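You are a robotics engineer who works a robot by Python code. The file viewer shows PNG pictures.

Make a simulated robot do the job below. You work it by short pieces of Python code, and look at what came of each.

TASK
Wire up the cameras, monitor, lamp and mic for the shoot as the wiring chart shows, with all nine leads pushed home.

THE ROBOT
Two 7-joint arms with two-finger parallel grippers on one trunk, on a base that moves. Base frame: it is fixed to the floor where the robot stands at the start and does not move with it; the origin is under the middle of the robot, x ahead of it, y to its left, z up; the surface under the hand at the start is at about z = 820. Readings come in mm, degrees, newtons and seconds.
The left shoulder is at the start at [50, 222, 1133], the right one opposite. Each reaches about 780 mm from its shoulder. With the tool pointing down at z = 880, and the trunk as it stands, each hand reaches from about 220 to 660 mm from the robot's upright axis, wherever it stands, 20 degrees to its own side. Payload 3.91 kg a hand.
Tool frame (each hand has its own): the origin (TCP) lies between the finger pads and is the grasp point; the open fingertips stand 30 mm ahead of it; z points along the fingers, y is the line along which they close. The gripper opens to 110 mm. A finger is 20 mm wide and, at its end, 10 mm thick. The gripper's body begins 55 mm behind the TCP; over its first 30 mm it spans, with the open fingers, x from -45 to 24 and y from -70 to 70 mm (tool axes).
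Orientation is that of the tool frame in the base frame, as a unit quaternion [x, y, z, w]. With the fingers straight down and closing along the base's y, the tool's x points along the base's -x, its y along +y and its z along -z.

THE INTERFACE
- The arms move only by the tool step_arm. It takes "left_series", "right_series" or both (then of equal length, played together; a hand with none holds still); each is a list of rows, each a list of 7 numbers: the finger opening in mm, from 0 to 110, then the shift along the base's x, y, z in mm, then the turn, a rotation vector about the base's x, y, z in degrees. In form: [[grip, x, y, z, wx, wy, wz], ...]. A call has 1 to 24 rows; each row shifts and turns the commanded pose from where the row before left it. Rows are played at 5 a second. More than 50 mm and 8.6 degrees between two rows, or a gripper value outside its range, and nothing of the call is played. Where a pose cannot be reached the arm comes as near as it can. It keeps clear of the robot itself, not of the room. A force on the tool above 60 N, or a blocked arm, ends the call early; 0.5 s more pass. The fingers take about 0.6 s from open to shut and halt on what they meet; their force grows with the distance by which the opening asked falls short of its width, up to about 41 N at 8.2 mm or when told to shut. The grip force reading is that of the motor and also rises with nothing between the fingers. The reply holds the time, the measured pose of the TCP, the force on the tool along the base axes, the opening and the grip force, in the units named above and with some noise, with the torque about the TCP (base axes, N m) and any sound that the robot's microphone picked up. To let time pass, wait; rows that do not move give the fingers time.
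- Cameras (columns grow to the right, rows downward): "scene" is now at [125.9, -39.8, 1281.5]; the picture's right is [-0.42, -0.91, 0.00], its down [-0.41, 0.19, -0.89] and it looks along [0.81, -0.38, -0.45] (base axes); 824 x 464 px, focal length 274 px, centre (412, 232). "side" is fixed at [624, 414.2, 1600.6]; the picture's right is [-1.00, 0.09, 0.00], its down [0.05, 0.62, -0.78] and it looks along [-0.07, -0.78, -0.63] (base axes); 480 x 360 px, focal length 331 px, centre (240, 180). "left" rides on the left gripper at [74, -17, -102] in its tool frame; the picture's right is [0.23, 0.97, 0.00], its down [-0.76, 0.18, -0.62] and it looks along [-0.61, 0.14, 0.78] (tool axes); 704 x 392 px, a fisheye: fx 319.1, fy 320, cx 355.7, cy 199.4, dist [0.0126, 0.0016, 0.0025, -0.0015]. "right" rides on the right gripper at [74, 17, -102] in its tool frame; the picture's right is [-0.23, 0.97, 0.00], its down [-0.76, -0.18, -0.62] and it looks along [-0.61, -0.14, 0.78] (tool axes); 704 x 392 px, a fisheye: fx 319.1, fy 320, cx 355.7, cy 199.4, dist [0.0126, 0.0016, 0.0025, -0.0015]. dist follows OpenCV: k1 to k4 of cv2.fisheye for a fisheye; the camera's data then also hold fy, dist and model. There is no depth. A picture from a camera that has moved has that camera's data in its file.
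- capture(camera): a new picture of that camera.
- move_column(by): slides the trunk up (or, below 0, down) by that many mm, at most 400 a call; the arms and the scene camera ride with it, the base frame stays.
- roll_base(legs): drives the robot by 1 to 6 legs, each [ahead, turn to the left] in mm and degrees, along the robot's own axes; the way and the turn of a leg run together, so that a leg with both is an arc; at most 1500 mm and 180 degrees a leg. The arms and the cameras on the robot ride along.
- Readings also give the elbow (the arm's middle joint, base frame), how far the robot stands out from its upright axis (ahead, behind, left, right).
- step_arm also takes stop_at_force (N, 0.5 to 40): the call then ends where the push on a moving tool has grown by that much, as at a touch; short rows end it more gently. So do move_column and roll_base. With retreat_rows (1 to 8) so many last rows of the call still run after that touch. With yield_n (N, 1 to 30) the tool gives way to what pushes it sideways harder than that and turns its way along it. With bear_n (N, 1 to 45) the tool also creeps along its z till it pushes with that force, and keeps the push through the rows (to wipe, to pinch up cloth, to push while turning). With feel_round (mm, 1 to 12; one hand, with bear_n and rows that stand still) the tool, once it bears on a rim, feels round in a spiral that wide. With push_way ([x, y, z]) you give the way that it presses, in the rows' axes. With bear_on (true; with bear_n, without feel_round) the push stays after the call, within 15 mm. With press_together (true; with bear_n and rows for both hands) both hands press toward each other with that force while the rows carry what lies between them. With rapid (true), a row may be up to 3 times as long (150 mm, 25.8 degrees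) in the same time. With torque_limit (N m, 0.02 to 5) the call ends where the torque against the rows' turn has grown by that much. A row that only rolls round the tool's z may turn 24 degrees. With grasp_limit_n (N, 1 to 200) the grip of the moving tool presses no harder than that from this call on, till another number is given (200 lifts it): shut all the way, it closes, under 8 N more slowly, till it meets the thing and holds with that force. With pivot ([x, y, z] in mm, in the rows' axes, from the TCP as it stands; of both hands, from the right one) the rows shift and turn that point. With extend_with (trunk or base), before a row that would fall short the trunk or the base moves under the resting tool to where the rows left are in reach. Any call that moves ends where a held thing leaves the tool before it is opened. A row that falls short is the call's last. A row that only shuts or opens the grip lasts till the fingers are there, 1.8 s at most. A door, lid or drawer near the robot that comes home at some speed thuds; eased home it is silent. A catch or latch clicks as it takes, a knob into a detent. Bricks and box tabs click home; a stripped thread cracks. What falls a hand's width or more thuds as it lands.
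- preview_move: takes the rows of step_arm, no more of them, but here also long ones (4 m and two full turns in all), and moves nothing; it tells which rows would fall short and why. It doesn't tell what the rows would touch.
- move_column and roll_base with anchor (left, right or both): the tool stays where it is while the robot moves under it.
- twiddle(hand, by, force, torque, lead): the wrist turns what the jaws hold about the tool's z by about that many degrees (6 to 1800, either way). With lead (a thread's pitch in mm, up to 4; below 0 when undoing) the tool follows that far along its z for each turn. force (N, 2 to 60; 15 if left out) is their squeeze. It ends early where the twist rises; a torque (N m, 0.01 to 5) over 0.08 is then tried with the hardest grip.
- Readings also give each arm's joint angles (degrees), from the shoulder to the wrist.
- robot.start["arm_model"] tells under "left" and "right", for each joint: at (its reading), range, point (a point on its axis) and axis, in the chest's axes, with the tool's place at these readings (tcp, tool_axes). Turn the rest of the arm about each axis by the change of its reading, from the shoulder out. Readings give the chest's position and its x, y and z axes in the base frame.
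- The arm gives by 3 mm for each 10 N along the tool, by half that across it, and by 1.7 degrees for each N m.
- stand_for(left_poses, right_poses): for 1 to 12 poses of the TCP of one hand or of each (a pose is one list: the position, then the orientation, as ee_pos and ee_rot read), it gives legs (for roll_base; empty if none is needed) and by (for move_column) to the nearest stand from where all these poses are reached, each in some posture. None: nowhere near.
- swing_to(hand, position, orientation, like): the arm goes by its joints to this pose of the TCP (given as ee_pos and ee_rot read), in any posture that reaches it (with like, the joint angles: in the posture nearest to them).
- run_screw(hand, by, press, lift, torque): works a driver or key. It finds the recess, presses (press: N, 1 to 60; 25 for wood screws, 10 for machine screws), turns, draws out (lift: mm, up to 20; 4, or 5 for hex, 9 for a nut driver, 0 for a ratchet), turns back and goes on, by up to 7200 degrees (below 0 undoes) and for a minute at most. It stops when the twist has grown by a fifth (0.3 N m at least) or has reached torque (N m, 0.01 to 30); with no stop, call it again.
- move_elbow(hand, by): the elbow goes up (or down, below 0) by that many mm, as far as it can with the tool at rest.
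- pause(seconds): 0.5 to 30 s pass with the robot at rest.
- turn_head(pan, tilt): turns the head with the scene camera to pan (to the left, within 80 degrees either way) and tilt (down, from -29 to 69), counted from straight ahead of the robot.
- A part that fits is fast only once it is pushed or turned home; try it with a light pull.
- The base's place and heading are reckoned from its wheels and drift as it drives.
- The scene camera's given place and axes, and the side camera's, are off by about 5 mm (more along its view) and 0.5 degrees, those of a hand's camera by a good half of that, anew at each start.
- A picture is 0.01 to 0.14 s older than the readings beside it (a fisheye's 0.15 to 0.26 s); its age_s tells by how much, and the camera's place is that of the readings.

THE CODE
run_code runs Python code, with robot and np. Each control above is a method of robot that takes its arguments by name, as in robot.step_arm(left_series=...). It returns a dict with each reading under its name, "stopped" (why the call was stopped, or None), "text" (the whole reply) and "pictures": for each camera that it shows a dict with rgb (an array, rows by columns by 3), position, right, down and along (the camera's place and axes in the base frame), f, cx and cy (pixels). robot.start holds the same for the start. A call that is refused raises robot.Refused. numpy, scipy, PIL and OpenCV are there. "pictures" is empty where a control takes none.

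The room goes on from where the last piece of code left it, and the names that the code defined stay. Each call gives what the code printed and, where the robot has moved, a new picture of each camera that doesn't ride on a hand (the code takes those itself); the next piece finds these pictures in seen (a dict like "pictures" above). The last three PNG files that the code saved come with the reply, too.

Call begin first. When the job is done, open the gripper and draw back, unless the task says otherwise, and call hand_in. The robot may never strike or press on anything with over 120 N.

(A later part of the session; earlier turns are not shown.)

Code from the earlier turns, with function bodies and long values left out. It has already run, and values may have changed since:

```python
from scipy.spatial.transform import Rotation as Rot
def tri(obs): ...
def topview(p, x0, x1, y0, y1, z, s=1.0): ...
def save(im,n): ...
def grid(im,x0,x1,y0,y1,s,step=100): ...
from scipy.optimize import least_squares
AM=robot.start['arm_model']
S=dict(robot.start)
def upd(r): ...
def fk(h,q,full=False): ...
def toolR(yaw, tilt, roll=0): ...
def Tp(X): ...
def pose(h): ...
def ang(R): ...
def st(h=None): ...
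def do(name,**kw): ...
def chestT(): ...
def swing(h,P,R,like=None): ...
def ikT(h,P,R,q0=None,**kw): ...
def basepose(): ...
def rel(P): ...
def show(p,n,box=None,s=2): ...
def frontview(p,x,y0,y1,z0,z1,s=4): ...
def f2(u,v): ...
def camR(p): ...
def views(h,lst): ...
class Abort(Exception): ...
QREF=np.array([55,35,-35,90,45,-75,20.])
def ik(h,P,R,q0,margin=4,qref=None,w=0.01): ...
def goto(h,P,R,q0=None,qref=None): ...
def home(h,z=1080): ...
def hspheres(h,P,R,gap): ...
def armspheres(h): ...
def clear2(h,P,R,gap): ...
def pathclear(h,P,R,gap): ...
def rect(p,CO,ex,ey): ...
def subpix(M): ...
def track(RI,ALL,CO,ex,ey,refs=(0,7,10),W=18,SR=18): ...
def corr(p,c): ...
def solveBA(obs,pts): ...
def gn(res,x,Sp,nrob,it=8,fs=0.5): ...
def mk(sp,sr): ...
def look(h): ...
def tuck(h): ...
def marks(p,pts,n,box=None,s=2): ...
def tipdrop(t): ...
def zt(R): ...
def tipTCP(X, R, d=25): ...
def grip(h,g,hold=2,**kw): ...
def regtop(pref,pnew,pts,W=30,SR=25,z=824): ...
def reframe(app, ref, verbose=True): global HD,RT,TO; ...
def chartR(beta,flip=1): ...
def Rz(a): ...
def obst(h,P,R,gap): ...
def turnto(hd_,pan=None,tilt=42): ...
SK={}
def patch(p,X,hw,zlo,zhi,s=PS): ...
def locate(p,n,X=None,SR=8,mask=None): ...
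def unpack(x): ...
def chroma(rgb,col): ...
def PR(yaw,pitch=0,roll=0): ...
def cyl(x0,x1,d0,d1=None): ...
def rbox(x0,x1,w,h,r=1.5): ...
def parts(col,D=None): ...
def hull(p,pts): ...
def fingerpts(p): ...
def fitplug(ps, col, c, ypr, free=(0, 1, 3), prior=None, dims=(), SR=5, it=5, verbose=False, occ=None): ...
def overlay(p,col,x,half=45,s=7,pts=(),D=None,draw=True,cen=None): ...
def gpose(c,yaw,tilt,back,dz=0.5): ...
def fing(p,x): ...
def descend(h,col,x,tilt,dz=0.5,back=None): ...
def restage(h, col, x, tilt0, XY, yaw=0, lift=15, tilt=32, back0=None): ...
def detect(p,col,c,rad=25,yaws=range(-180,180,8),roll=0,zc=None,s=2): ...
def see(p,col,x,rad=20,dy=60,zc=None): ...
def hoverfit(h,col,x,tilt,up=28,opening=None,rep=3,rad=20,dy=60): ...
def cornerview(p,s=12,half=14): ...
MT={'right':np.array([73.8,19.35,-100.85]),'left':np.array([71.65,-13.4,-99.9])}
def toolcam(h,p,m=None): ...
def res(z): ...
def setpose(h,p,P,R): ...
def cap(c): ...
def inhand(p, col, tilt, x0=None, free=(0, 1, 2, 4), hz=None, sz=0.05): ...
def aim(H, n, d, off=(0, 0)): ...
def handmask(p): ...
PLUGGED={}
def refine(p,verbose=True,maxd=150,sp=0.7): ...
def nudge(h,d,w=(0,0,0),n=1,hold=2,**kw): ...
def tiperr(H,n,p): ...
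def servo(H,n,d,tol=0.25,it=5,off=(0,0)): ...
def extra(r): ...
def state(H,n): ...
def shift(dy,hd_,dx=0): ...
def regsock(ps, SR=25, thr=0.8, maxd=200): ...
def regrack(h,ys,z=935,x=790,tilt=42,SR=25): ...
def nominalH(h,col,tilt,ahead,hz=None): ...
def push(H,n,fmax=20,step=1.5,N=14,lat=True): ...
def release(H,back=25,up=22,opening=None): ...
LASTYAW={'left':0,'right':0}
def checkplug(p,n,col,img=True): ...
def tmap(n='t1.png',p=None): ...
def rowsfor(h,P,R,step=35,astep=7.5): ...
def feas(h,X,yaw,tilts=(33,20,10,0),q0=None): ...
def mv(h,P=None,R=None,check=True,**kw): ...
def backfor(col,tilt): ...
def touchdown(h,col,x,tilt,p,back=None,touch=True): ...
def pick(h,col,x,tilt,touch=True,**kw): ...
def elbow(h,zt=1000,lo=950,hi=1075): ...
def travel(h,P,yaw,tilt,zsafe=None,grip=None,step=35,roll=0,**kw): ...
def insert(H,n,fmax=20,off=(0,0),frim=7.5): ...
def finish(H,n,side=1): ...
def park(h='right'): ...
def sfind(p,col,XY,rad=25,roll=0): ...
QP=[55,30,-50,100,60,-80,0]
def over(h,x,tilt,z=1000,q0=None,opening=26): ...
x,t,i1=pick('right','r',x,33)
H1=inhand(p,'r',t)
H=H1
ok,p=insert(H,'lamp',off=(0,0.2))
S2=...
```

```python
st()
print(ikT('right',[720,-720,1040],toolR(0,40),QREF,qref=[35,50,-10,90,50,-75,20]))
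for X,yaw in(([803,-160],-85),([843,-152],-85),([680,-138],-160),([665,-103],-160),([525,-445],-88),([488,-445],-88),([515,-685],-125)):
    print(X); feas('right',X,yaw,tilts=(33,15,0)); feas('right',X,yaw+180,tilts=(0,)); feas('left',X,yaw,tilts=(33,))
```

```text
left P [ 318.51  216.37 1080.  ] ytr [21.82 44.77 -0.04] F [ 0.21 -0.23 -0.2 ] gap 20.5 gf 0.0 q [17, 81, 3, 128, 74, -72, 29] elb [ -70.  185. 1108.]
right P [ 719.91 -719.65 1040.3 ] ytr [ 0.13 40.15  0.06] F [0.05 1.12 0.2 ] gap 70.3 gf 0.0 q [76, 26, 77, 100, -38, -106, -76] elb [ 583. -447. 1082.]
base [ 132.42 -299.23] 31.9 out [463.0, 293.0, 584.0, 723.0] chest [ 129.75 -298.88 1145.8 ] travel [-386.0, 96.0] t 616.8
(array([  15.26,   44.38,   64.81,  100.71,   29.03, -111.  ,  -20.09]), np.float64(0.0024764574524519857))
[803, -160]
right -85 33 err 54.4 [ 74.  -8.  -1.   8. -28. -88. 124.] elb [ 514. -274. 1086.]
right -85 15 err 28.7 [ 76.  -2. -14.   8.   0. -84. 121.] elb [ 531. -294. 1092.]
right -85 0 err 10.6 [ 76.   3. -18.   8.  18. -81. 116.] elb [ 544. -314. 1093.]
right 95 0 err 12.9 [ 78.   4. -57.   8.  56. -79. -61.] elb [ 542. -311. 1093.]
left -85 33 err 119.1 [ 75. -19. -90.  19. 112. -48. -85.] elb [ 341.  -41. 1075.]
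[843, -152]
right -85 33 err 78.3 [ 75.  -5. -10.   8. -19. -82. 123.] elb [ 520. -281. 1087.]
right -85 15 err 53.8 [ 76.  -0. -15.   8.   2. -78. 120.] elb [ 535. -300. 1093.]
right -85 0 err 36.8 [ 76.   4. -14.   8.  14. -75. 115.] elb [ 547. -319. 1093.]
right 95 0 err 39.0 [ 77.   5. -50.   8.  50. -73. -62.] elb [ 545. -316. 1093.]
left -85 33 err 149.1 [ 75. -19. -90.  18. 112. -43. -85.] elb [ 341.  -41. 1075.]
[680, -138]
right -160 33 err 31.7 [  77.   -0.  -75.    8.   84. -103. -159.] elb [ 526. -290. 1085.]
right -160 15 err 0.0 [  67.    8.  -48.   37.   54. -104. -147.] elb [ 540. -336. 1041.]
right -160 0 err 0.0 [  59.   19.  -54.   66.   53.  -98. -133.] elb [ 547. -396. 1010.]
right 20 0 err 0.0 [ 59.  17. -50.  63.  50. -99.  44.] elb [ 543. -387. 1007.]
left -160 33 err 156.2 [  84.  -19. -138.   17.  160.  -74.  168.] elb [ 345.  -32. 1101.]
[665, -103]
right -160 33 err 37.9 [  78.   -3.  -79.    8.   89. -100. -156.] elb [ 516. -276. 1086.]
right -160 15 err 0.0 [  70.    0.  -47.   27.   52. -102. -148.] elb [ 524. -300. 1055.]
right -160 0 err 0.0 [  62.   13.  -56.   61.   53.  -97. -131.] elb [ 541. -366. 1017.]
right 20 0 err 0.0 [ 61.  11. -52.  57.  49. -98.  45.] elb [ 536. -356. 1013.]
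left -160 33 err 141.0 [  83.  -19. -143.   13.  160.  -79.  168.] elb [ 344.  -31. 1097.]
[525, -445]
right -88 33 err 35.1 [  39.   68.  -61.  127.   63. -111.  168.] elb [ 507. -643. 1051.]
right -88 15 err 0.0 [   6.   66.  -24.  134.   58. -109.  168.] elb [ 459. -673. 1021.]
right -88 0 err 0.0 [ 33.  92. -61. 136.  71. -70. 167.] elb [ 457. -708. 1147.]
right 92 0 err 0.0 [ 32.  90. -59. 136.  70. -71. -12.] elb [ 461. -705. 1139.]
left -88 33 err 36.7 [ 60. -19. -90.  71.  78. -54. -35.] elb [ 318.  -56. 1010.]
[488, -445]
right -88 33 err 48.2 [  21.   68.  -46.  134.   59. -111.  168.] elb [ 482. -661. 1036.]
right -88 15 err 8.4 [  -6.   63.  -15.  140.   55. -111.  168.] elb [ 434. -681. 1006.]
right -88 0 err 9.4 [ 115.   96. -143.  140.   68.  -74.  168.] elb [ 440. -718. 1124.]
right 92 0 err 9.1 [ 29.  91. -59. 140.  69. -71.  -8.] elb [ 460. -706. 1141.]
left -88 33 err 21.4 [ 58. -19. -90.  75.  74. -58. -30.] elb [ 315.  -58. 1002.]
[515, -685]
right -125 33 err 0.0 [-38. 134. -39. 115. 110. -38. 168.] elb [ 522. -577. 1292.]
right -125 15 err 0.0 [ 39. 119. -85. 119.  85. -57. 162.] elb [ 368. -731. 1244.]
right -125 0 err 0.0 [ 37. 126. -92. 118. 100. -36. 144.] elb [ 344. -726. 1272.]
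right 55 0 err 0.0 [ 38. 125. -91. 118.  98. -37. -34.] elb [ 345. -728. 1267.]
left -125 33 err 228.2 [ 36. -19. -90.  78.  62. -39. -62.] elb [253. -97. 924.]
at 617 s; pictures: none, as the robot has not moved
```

```python
def ikbest(h,P,R,zel=1000,verbose=False):
    c,C=chestT(); sg=1 if h=='left' else -1; rg=np.array(AM[h]['range']); Pc=C.T@(np.array(P,float)-c); Rc=C.T@R; out=[]
    for q0 in([55,30,-50,90,60,-80,0],[30,55,-20,110,60,-80,0],[70,10,-60,60,50,-70,0],[45,40,-40,100,50,-80,120],[45,40,-40,100,50,-80,-120],[10,60,10,110,60,-80,20]):
        def f(q):
            p,r,pt=fk(h,q,True); e=pt[3]; w=pt[5]; s=pt[1]; u=(w-s)/np.linalg.norm(w-s); o=(e-s)-u*((e-s)@u); lat=np.cross([0,0,1],u)*sg
            m=np.minimum(q-rg[:,0],rg[:,1]-q)
            return np.r_[p-Pc,np.degrees(Rot.from_matrix(r@Rc.T).as_rotvec())*3,0.004*(e[2]+c[2]-zel),0.02*max(0,-o@lat),0.05*np.maximum(0,15-m),0.02*max(0,q[1]-72),0.01*max(0,15-q[0]),0.01*max(0,q[5]+20)]
        s=least_squares(f,np.array(q0,float),bounds=(rg[:,0]+2,rg[:,1]-2),max_nfev=40); out.append((s.cost,np.linalg.norm(s.fun[:6]),s.x))
        if s.cost<0.01: break
    out.sort(key=lambda o:o[0]); return out[0][2],out[0][1]
def goto(h,P,R,zel=1000,**kw):
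    q,e=ikbest(h,P,R,zel)
    if e>3: raise Abort(f'ik {e:.1f} {q}')
    c=clear2(h,np.array(P,float),R,S[h+'_finger_gap']); d=obst(h,np.array(P,float),R,S[h+'_finger_gap'])
    if c<30 or min(d.values())<10: raise Abort(f'goto clearance {c} {d}')
    r=swing(h,np.array(P,float),R,q); LASTYAW[h]=ang(R)[0]
    if np.abs(np.array(S[h+'_joint angles'])-q).max()>25: print('  posture differs',q.round(),S[h+'_joint angles'])
    return r
def elbow(h,zt=985,lo=945,hi=1040):
    z=S[h+'_elbow'][2]; q=S[h+'_joint angles']
    if (z>hi and q[1]<88 and q[1]>25) or z<lo:
        r=robot.move_elbow(hand=h,by=float(np.clip(zt-z,-120,120))); upd(r)
def tuck(h):
    sg=1 if h=='left' else -1; b,hd=basepose()
    return goto(h,rel([430,sg*330,1100]),toolR(hd-sg*10,50),zel=1000)
mv('right',[720,-700,1120],toolR(10,50)); tuck('right'); tuck('left'); st()
```

```text
posture differs [ 25.  54.  12. 130.  62. -95.  20.] [-8.8, 85.8, 27.5, 130.1, 73.6, -63.5, 32.7]
left P [ 323.7   208.82 1099.5 ] ytr [21.93 50.05  0.  ] F [ 0.37  0.16 -0.6 ] gap 20.5 gf 0.0 q [14, 79, 8, 130, 71, -71, 31] elb [ -73.  181. 1101.]
right P [ 672.21 -351.44 1100.3 ] ytr [41.9  49.98  0.09] F [-0.49  0.11  0.5 ] gap 70.3 gf 0.0 q [-9, 86, 27, 130, 74, -63, 33] elb [ 459. -703. 1137.]
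base [ 132.42 -299.23] 31.9 out [468.0, 293.0, 584.0, 584.0] chest [ 128.05 -298.98 1151.5 ] travel [-392.0, 90.0] t 624.3
at 624 s; pictures: scene, side
```

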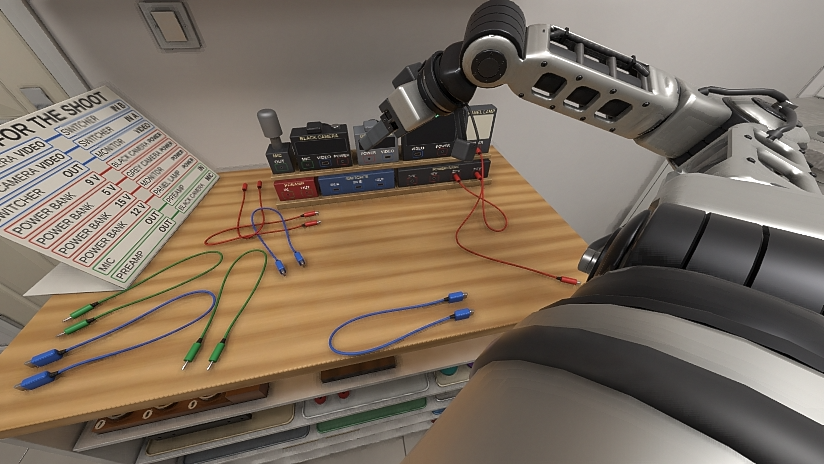

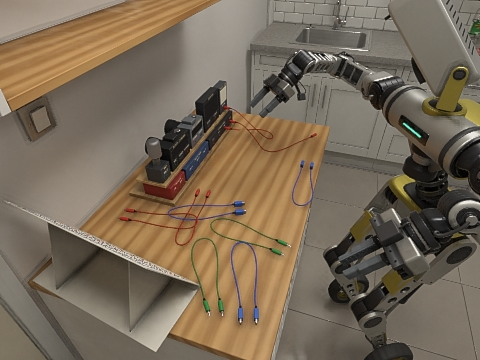

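```python
MT['left']=np.array([71.95,-13.4,-100.25])
turnto(-45,pan=-5); 
goto('left',[720,-300,1000],toolR(0,42)); regrack('left',[-400,-230]); regrack('left',[-230,-400],SR=6); st()
mv('left',[790,-200,950],toolR(0,25)); elbow('left'); mv('left',[810,-20,910],toolR(0,15),grip=110); p=look('left'); show(p,'a1.png'); st('left')
mv('left',[760,-60,910],toolR(50,15)); p2=look('left'); show(p2,'a2.png'); st('left')
```

```text
regsock 11 [  0.51 -23.43  -1.14] res 0.12 0.6
regsock 15 [-0.93  0.08 -0.11] res 0.18 0.7
left P [ 790.48 -401.44  936.2 ] ytr [ 0.03 41.92 -0.18] F [ 0.34 -0.5  -0.1 ] gap 109.6 gf 0.1 q [39, 44, -30, 97, 16, -95, 65] elb [ 571. -140.  986.]
right P [ 196.84 -833.29 1099.5 ] ytr [-35.61  50.     0.07] F [-0.45  0.01  0.3 ] gap 70.3 gf 0.0 q [-9, 86, 28, 130, 74, -64, 33] elb [-193. -705. 1137.]
base [ 130.63 -291.06] -45.5 out [607.0, 293.0, 494.0, 584.0] chest [ 130.95 -290.57 1148.8 ] travel [-392.0, 90.0] t 638.4
left P [808.97 -18.08 909.7 ] ytr [ 0.24 14.87 -0.26] F [0.32 0.26 0.  ] gap 109.6 gf 0.1 q [-11, 56, 47, 82, 46, -98, 11] elb [493.  17. 994.]
left P [760.79 -60.71 909.9 ] ytr [50.21 15.03 -0.17] F [-0.76  0.2   0.6 ] gap 109.6 gf 0.1 q [-13, 55, 39, 98, 40, -110, 74] elb [485.  18. 988.]
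at 649 s; pictures: scene, side, a1.png, a2.png
```

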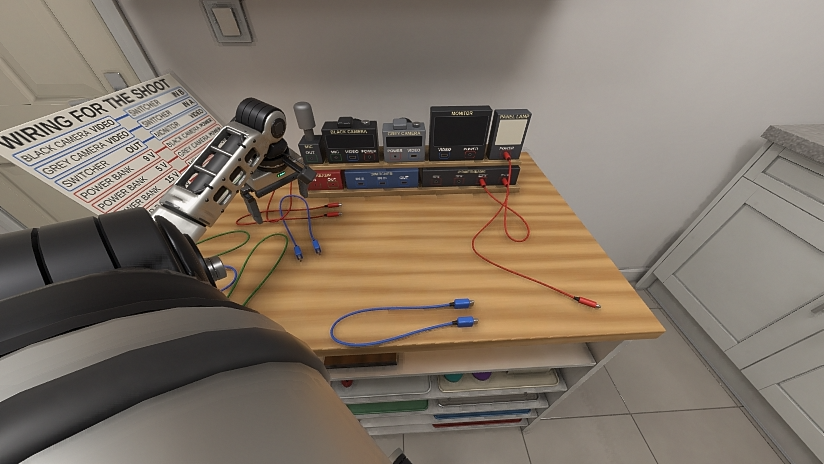

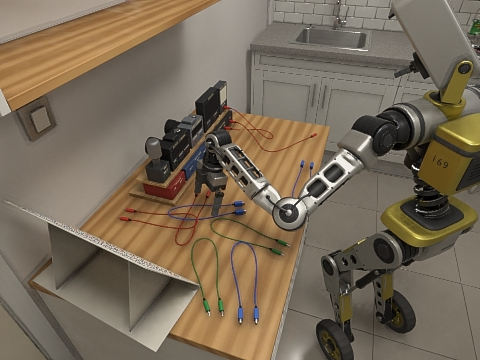

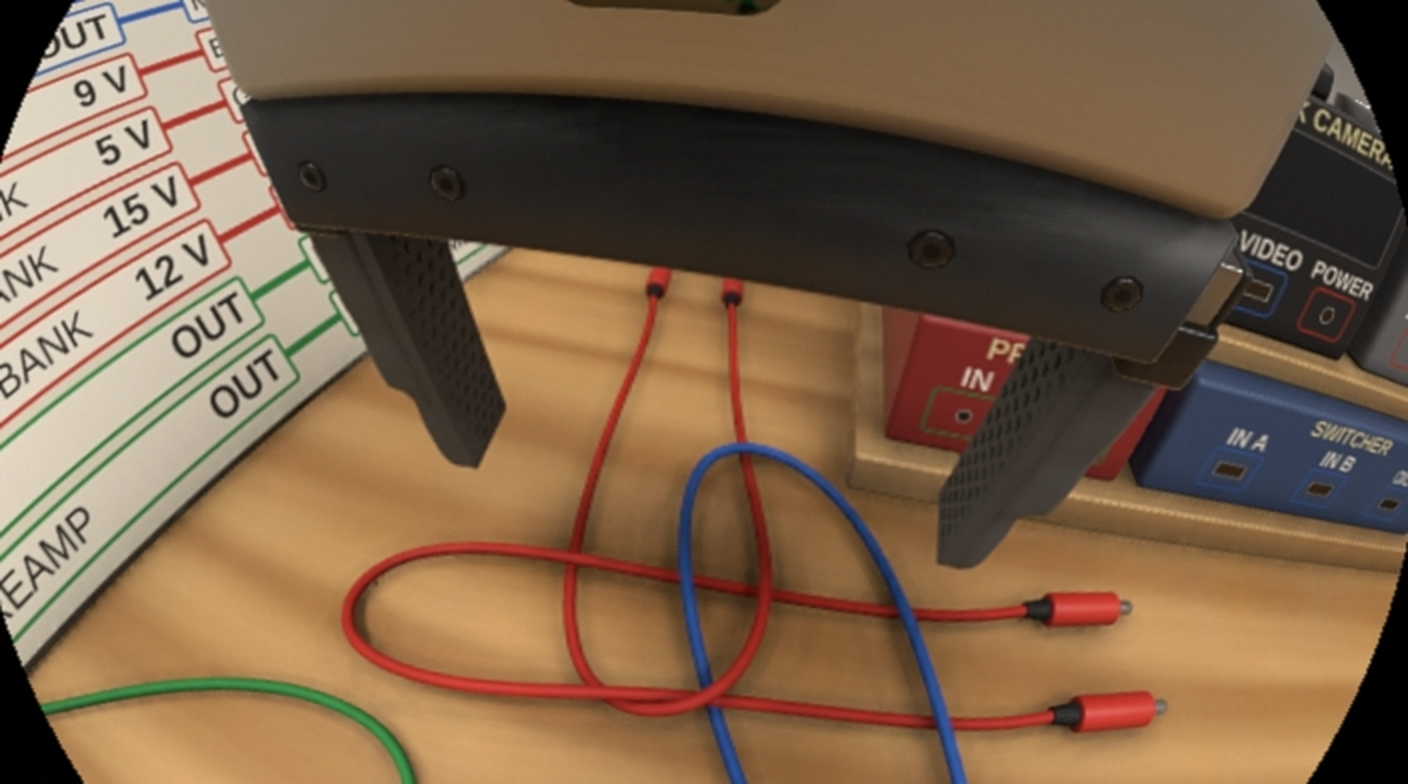

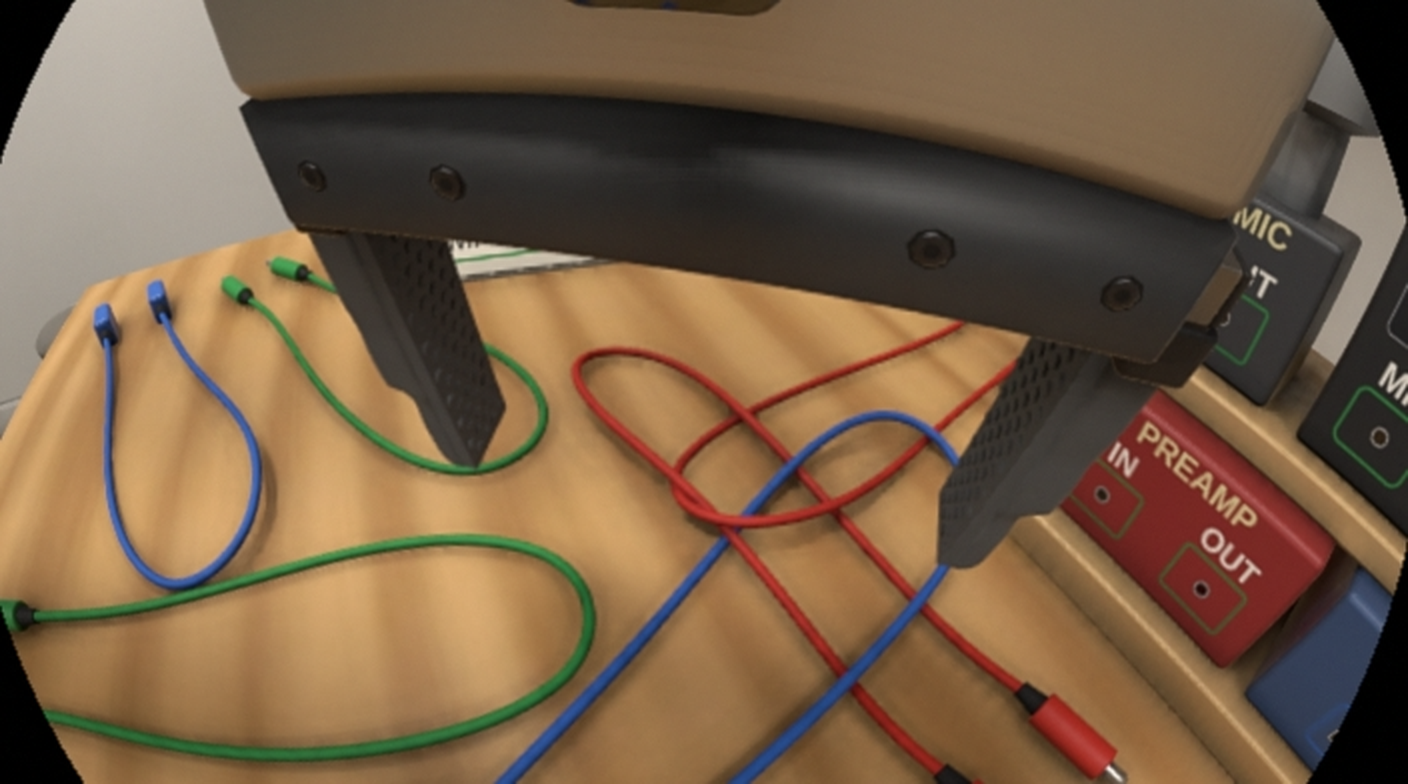

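```python
print(tri([(p,*f2(347,612)),(p2,*f2(600,352))]))
save(grid(topview(p,700,900,-200,150,824,3),700,900,-200,150,3,50),'t1.png')
R=toolR(0,12)
travel('left',[785,76,900],0,12,grip=26); p=look('left'); marks(p,[[785,76,823],[785,76,830]],'a1.png',(200,120,500,392),3.5); st('left')
```

```text
(array([785.09,  80.83, 825.18]), [4.717041617847104, 3.3622210801105363])
left P [784.55  76.81 899.7 ] ytr [-0.01 11.75  0.03] F [-0.21  0.45 -0.4 ] gap 25.5 gf 0.1 q [-32, 58, 62, 73, 56, -93, 0] elb [ 464.   62. 1025.]
at 651 s; pictures: scene, side, t1.png, a1.png
```

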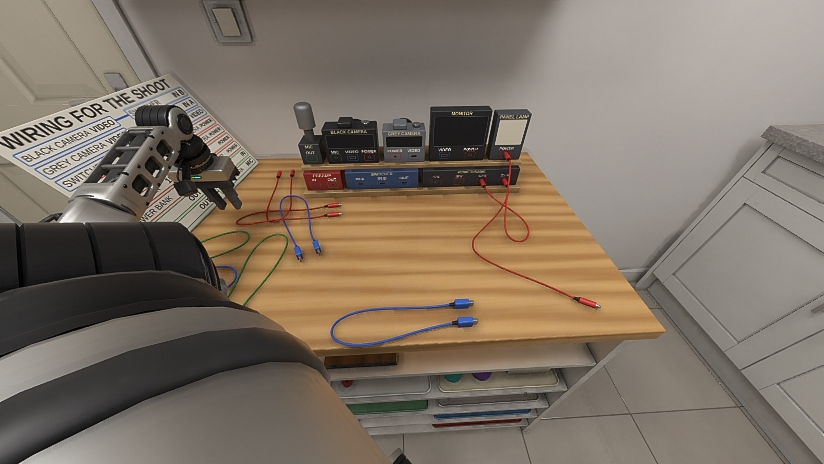

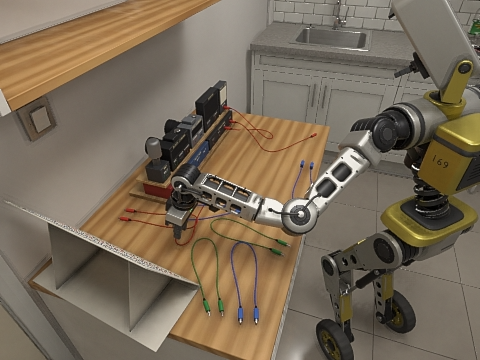

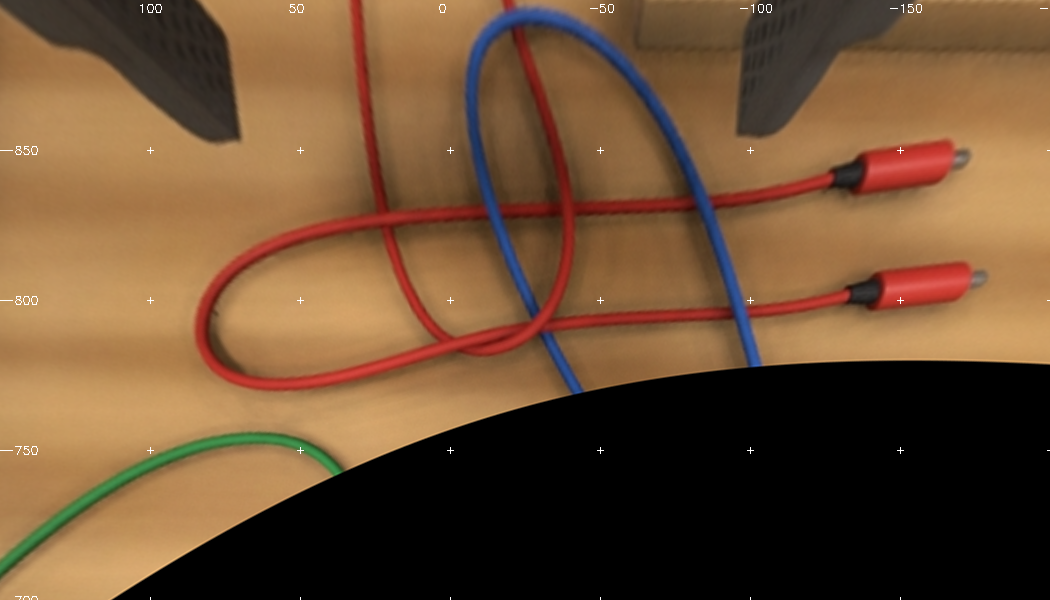

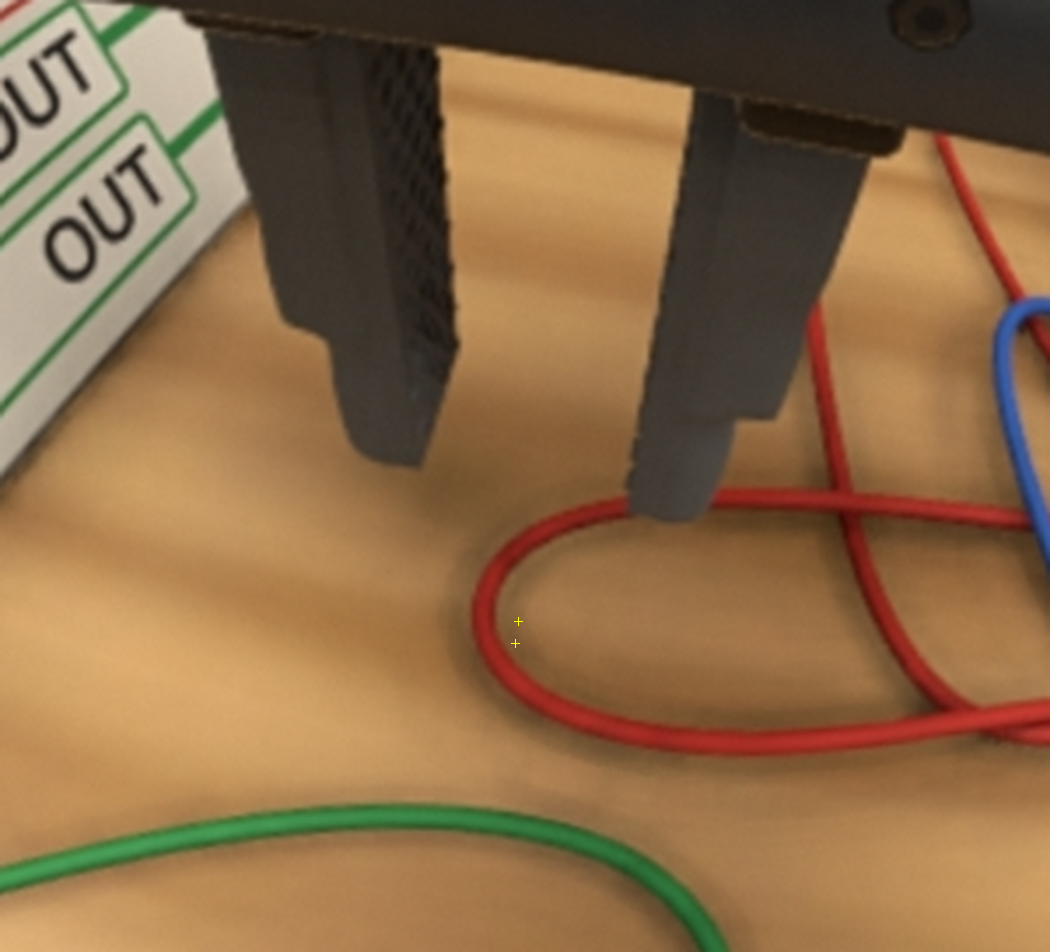

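```python
R=toolR(0,6)
mv('left',[787,81,865],R,grip=20,step=10); mv('left',[787,81,851.8],R,step=4,hold=2,fix=False); st('left')
grip('left',0); st('left')
mv('left',[780,95,885],R,step=8,fix=False)
mv('left',[690,150,925],toolR(25,12),step=8,astep=3,fix=False,mino=0); st('left')
s=cap('side'); show(s,'a2.png',(80,140,300,330),5)
```

```text
left P [787.41  81.57 852.2 ] ytr [-0.39  5.67 -0.13] F [-0.65 -0.97  0.1 ] gap 19.6 gf 0.0 q [-28, 62, 50, 61, 59, -88, -3] elb [ 483.   54. 1033.]
left P [787.41  81.57 852.2 ] ytr [-0.39  5.67 -0.13] F [-0.59 -0.16 -0.1 ] gap 2.8 gf 41.1 q [-28, 62, 50, 61, 59, -88, -3] elb [ 483.   54. 1033.]
left P [688.39 151.39 924.6 ] ytr [24.82 12.29 -0.2 ] F [ 0.13 -0.05 -0.4 ] gap 2.8 gf 41.1 q [-42, 45, 83, 87, 50, -103, 15] elb [ 390.   76. 1005.]
at 660 s; pictures: scene, side, a2.png
```

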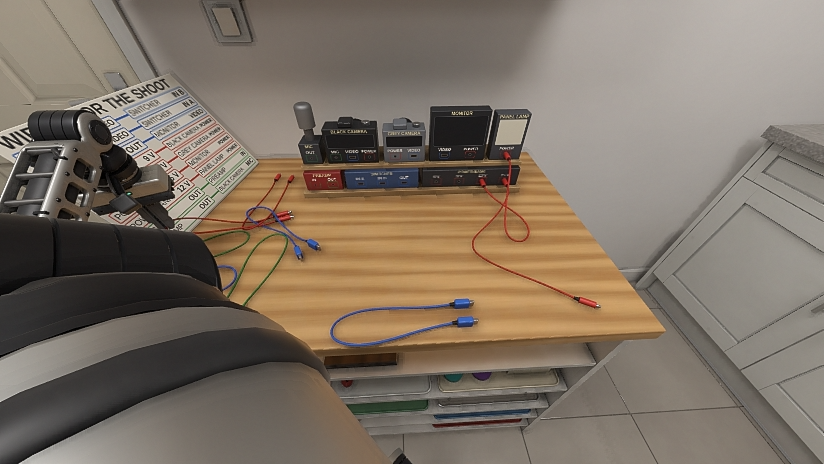

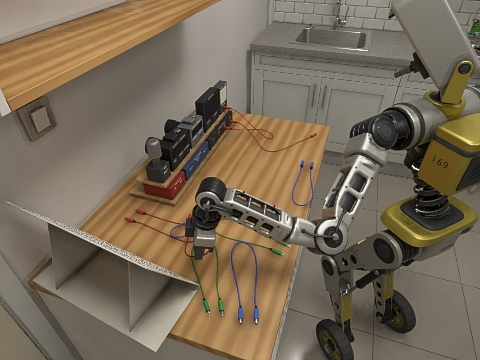

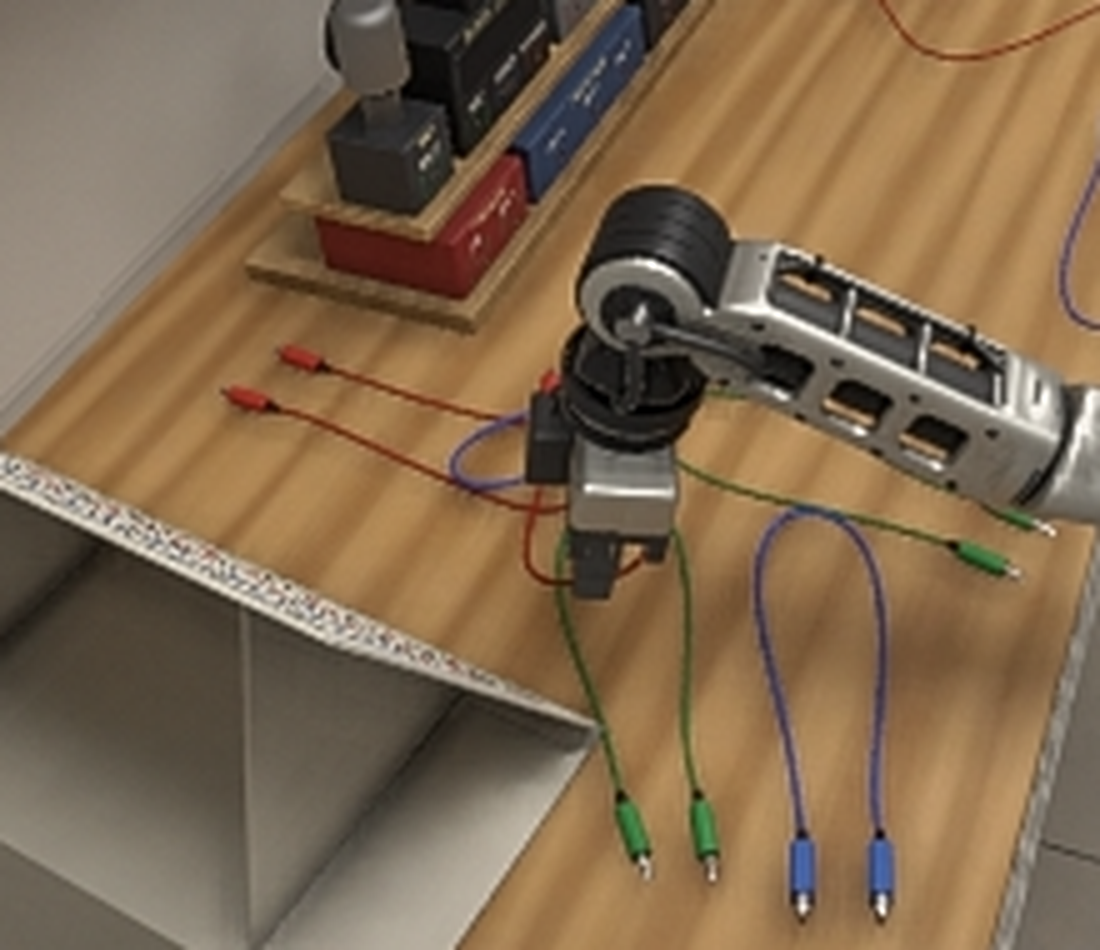

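```python
mv('left',[690,120,1030],toolR(20,35),step=8,astep=3,fix=False); elbow('left'); st('left')
s=cap('scene'); show(s,'a1.png',(100,60,400,300),4)
mv('left',[740,50,1160],toolR(10,55),step=8,astep=3,fix=False); do('pause',seconds=1.5); st('left')
s=cap('scene'); show(s,'a2.png',(100,30,400,300),4)
```

```text
left P [ 691.36  119.33 1029.2 ] ytr [19.89 34.7  -0.06] F [-0.28 -0.35 -0.4 ] gap 2.7 gf 40.7 q [-41, 41, 94, 110, 48, -102, 16] elb [377.  77. 991.]
left P [ 739.52   50.12 1158.  ] ytr [10.33 54.99  0.03] F [ 0.94 -0.11  0.1 ] gap 2.7 gf 40.9 q [-38, 54, 97, 115, 48, -97, 20] elb [ 434.   78. 1031.]
at 671 s; pictures: scene, side, a1.png, a2.png
```

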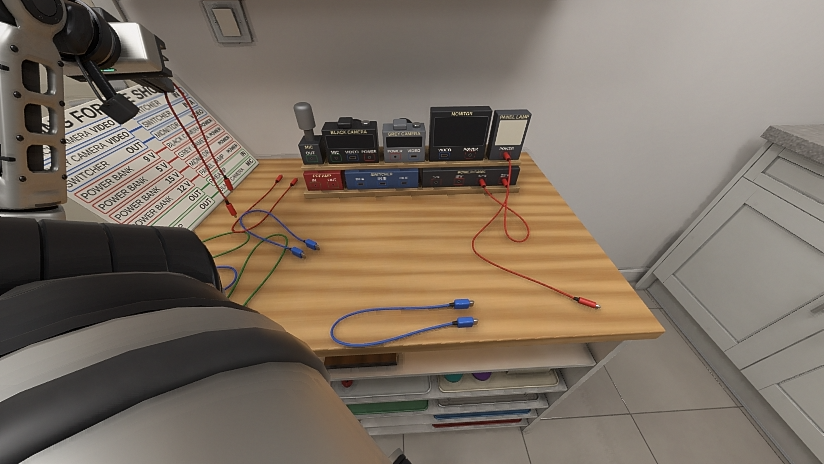

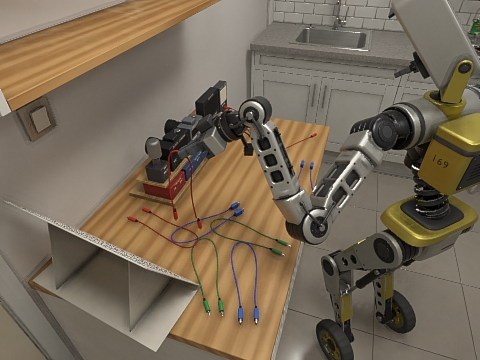

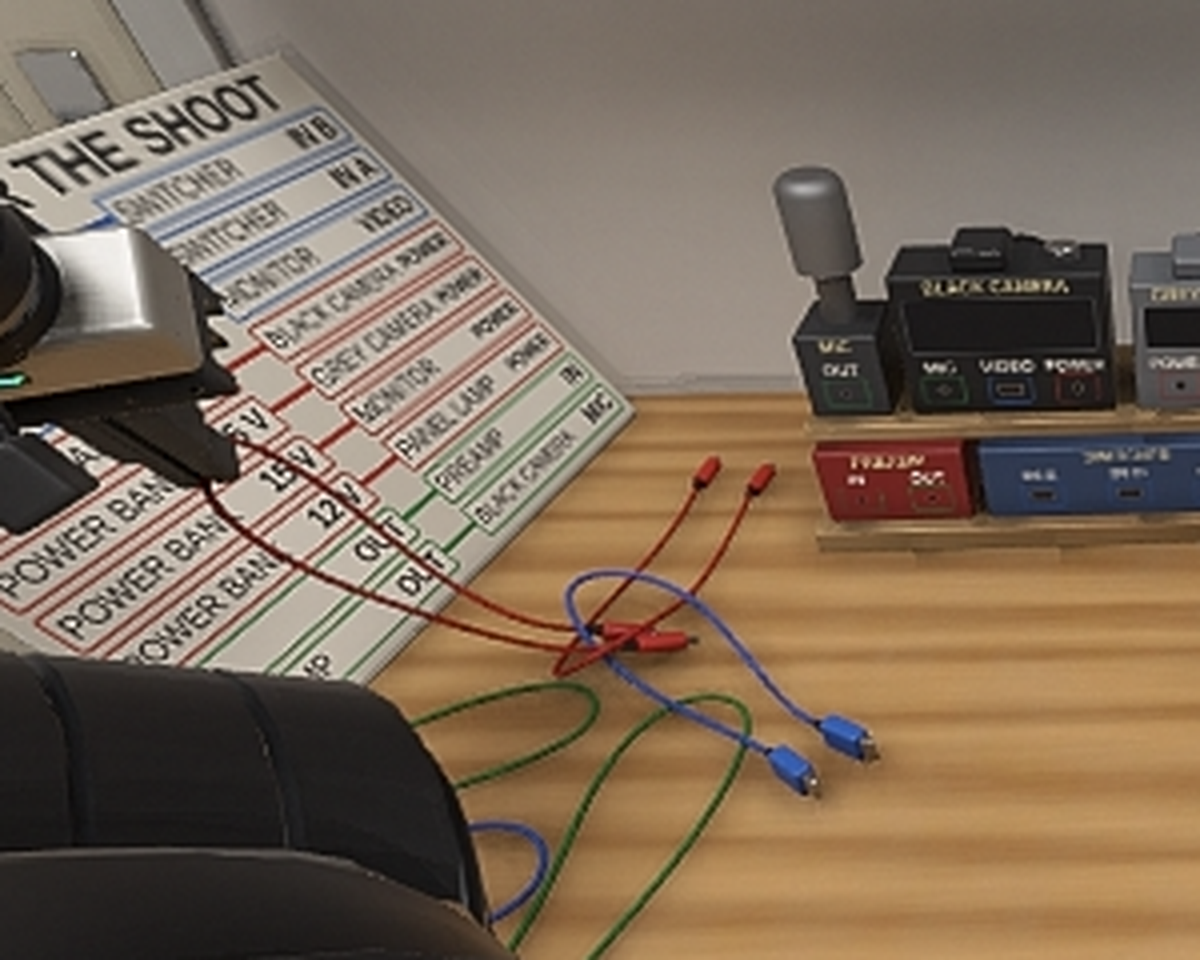

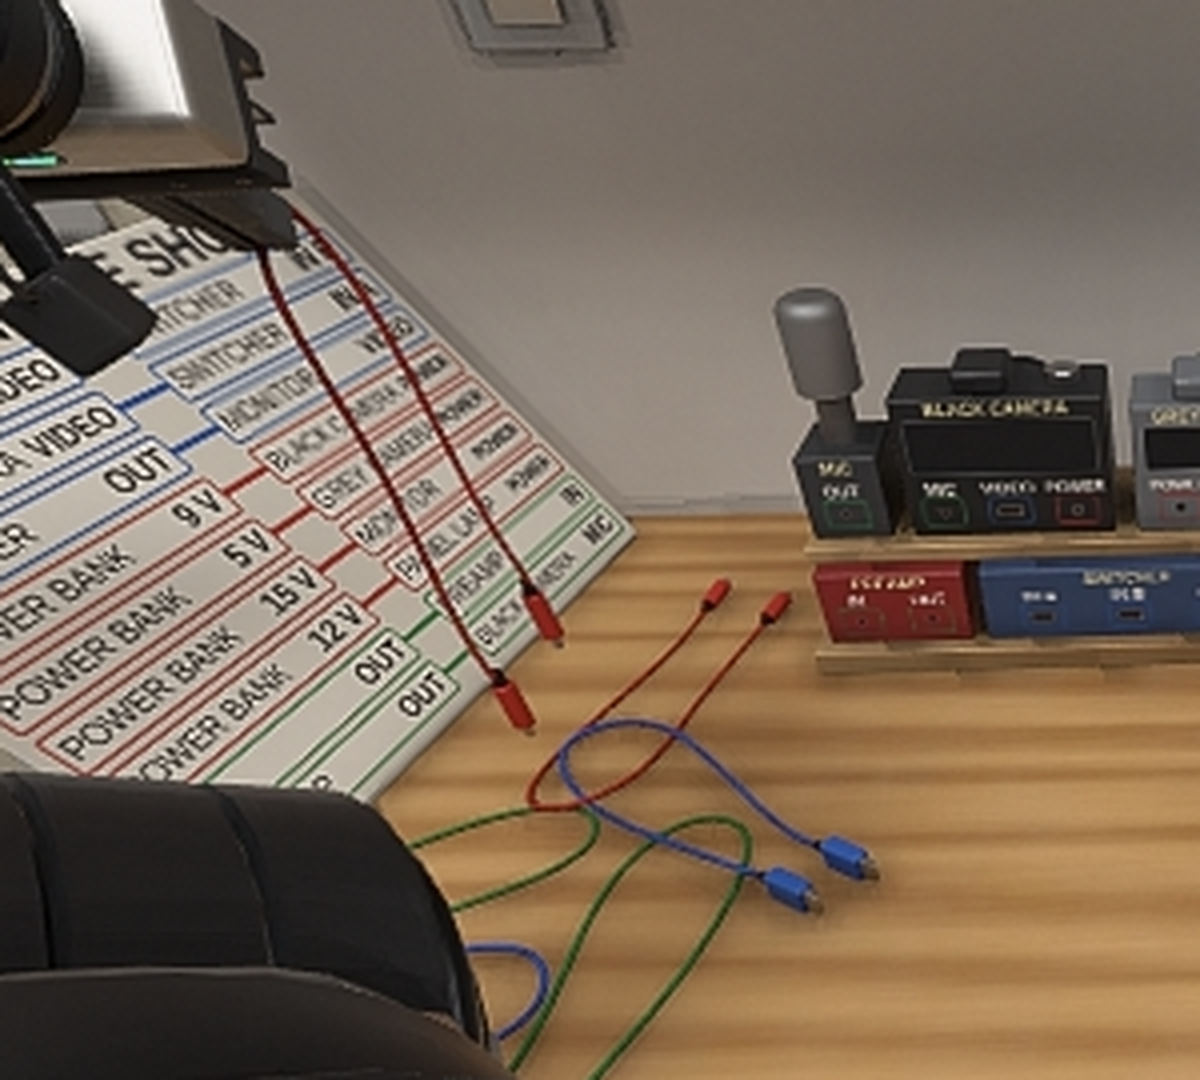

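```python
mv('left',[710,-180,1170],toolR(10,55),step=14,fix=False); st('left')
mv('left',[700,-420,1165],toolR(10,55),step=14,fix=False); do('pause',seconds=2); st('left')
mv('left',[700,-420,1120],toolR(10,55),step=10,fix=False)
mv('left',[690,-330,1050],toolR(10,45),step=12,fix=False); elbow('left')
mv('left',[680,-240,950],toolR(10,30),step=12,fix=False); elbow('left')
mv('left',[675,-195,858],toolR(10,15),step=12,fix=False); st('left')
grip('left',20); mv('left',[675,-195,960],toolR(10,25),fix=False); elbow('left'); mv('left',[640,20,1000],toolR(0,35),fix=False); S2=tmap(); st('left')
```

```text
left P [ 709.47 -181.33 1170.2 ] ytr [ 9.96 55.03  0.1 ] F [-0.18 -0.08 -0.8 ] gap 2.7 gf 40.8 q [-39, 84, 74, 133, 50, -112, 70] elb [ 531.   41. 1138.]
left P [ 701.12 -421.17 1166.7 ] ytr [10.11 55.02  0.15] F [ 0.09  0.04 -0.5 ] gap 2.7 gf 40.6 q [-44, 138, 56, 108, 70, -100, 108] elb [ 574. -165. 1308.]
left P [ 674.64 -195.85  857.4 ] ytr [10.09 14.98 -0.23] F [ 0.49 -0.1  -1.  ] gap 2.8 gf 41.0 q [-24, 58, 21, 121, 47, -94, 70] elb [ 475.   39. 1004.]
left P [ 638.24   19.07 1000.9 ] ytr [-0.13 34.95 -0.06] F [-0.4  -0.08 -0.5 ] gap 19.8 gf 0.2 q [-45, 28, 90, 131, 61, -97, 13] elb [314.  66. 971.]
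at 703 s; pictures: scene, side, t1.png
```

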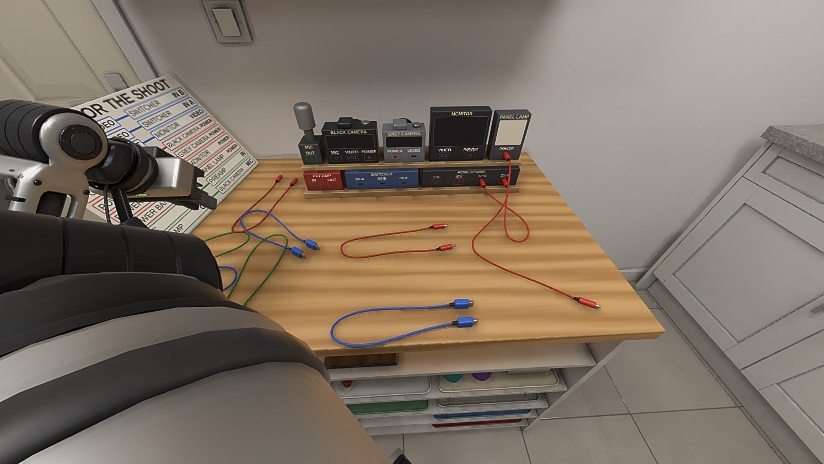

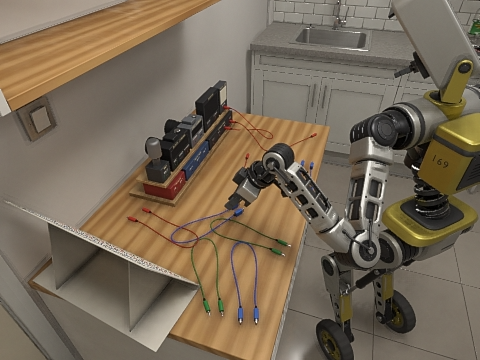

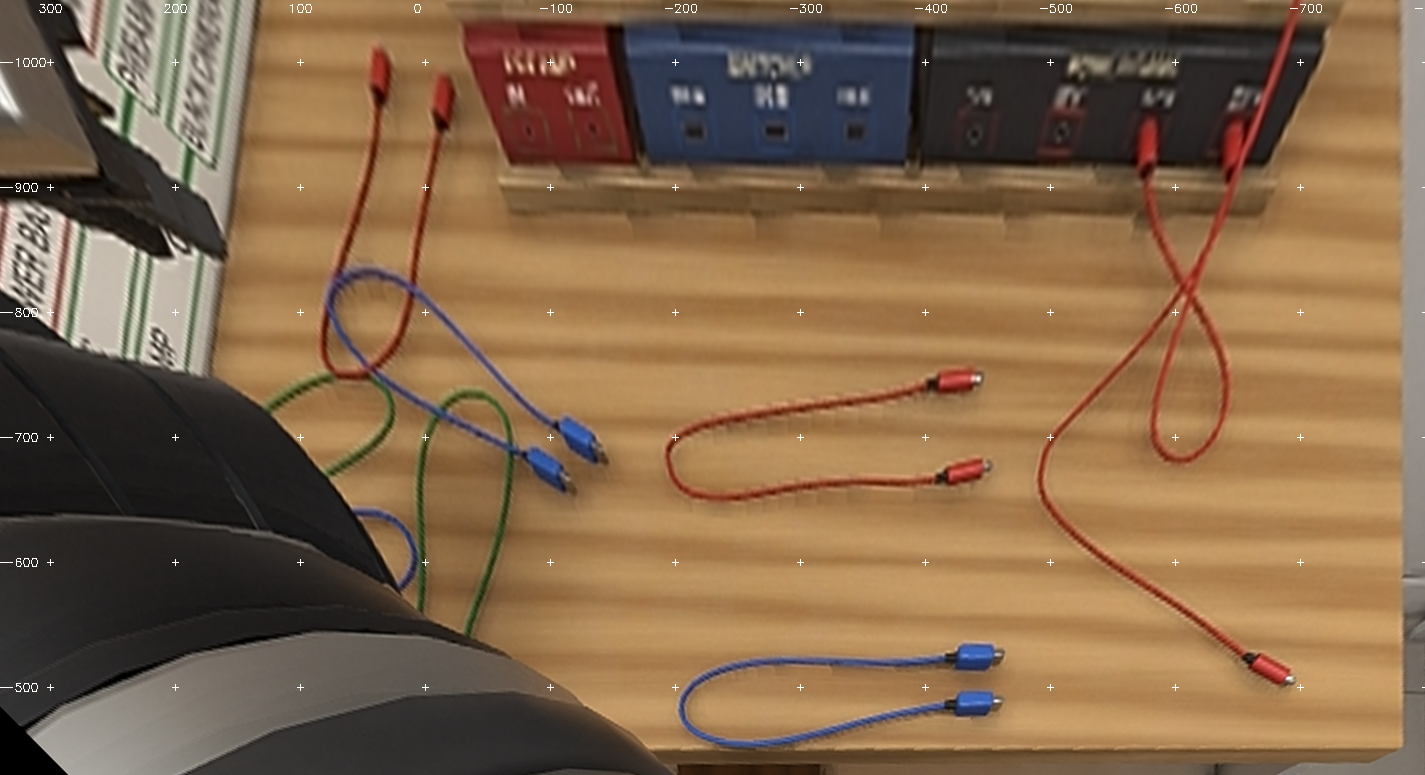

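```python
def over(h,x,tilt,z=990,opening=26):
    P,R=gpose(x,x[3],tilt,7); P[2]=z
    P0,R0=pose(h)
    if P0[2]<z-15: mv(h,[min(P0[0],800),P0[1],z],R0,fix=False)
    goto(h,P,R); LASTYAW[h]=x[3]; grip(h,opening,hold=0); elbow(h); print('  q',np.round(S[h+'_joint angles']),'elb',Tp(S[h+'_elbow']).round())
Hn=nominalH('left','r',33,7.6); print(ikbest('left',*aim(Hn,'p9',-16)))
x=sfind(S2,'r',[745,-425]); over('left',x,33)
x,t,i1=pick('left','r',x,33)
p=look('left'); H=inhand(p,'r',t)
travel('left',[800,-495,885],0,33,step=20); st('left')
p=look('left'); H1=inhand(p,'r',t); save(np.hstack([i1[:448],H['img'],H1['img']]),'a1.png')
```

```text
(array([ 60.52,  19.91, -28.64,  41.42,   9.73, -74.04,  50.1 ]), np.float64(0.003314055796773201))
  found [ 744.  -423.   825.6  -84.     0.     0. ] 34
  q [ 38.  52. -11.  94.  72. -90. -23.] elb [ 580. -103. 1014.]
  see [ 743.41 -421.15  825.6   -83.91    0.      0.  ] score 52 e 0.13 60
  down z 0.5934926114869541 F [ 0.65 -0.69  1.  ] dxy [-1.   -0.01]
  gap 10.4 F [1.13 0.42 2.6 ]
  inhand [10.42  0.43  5.81  0.    1.48  0.  ] e 0.08 9
left P [ 798.36 -493.8   884.5 ] ytr [-0.23 32.75 -0.03] F [0.55 0.48 0.1 ] gap 10.4 gf 39.7 q [47, 20, -23, 69, 4, -90, 54] elb [ 542. -264.  972.]
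  inhand [10.32  0.46  5.76  0.    1.16  0.  ] e 0.02 9
at 725 s; pictures: scene, side, a1.png
```

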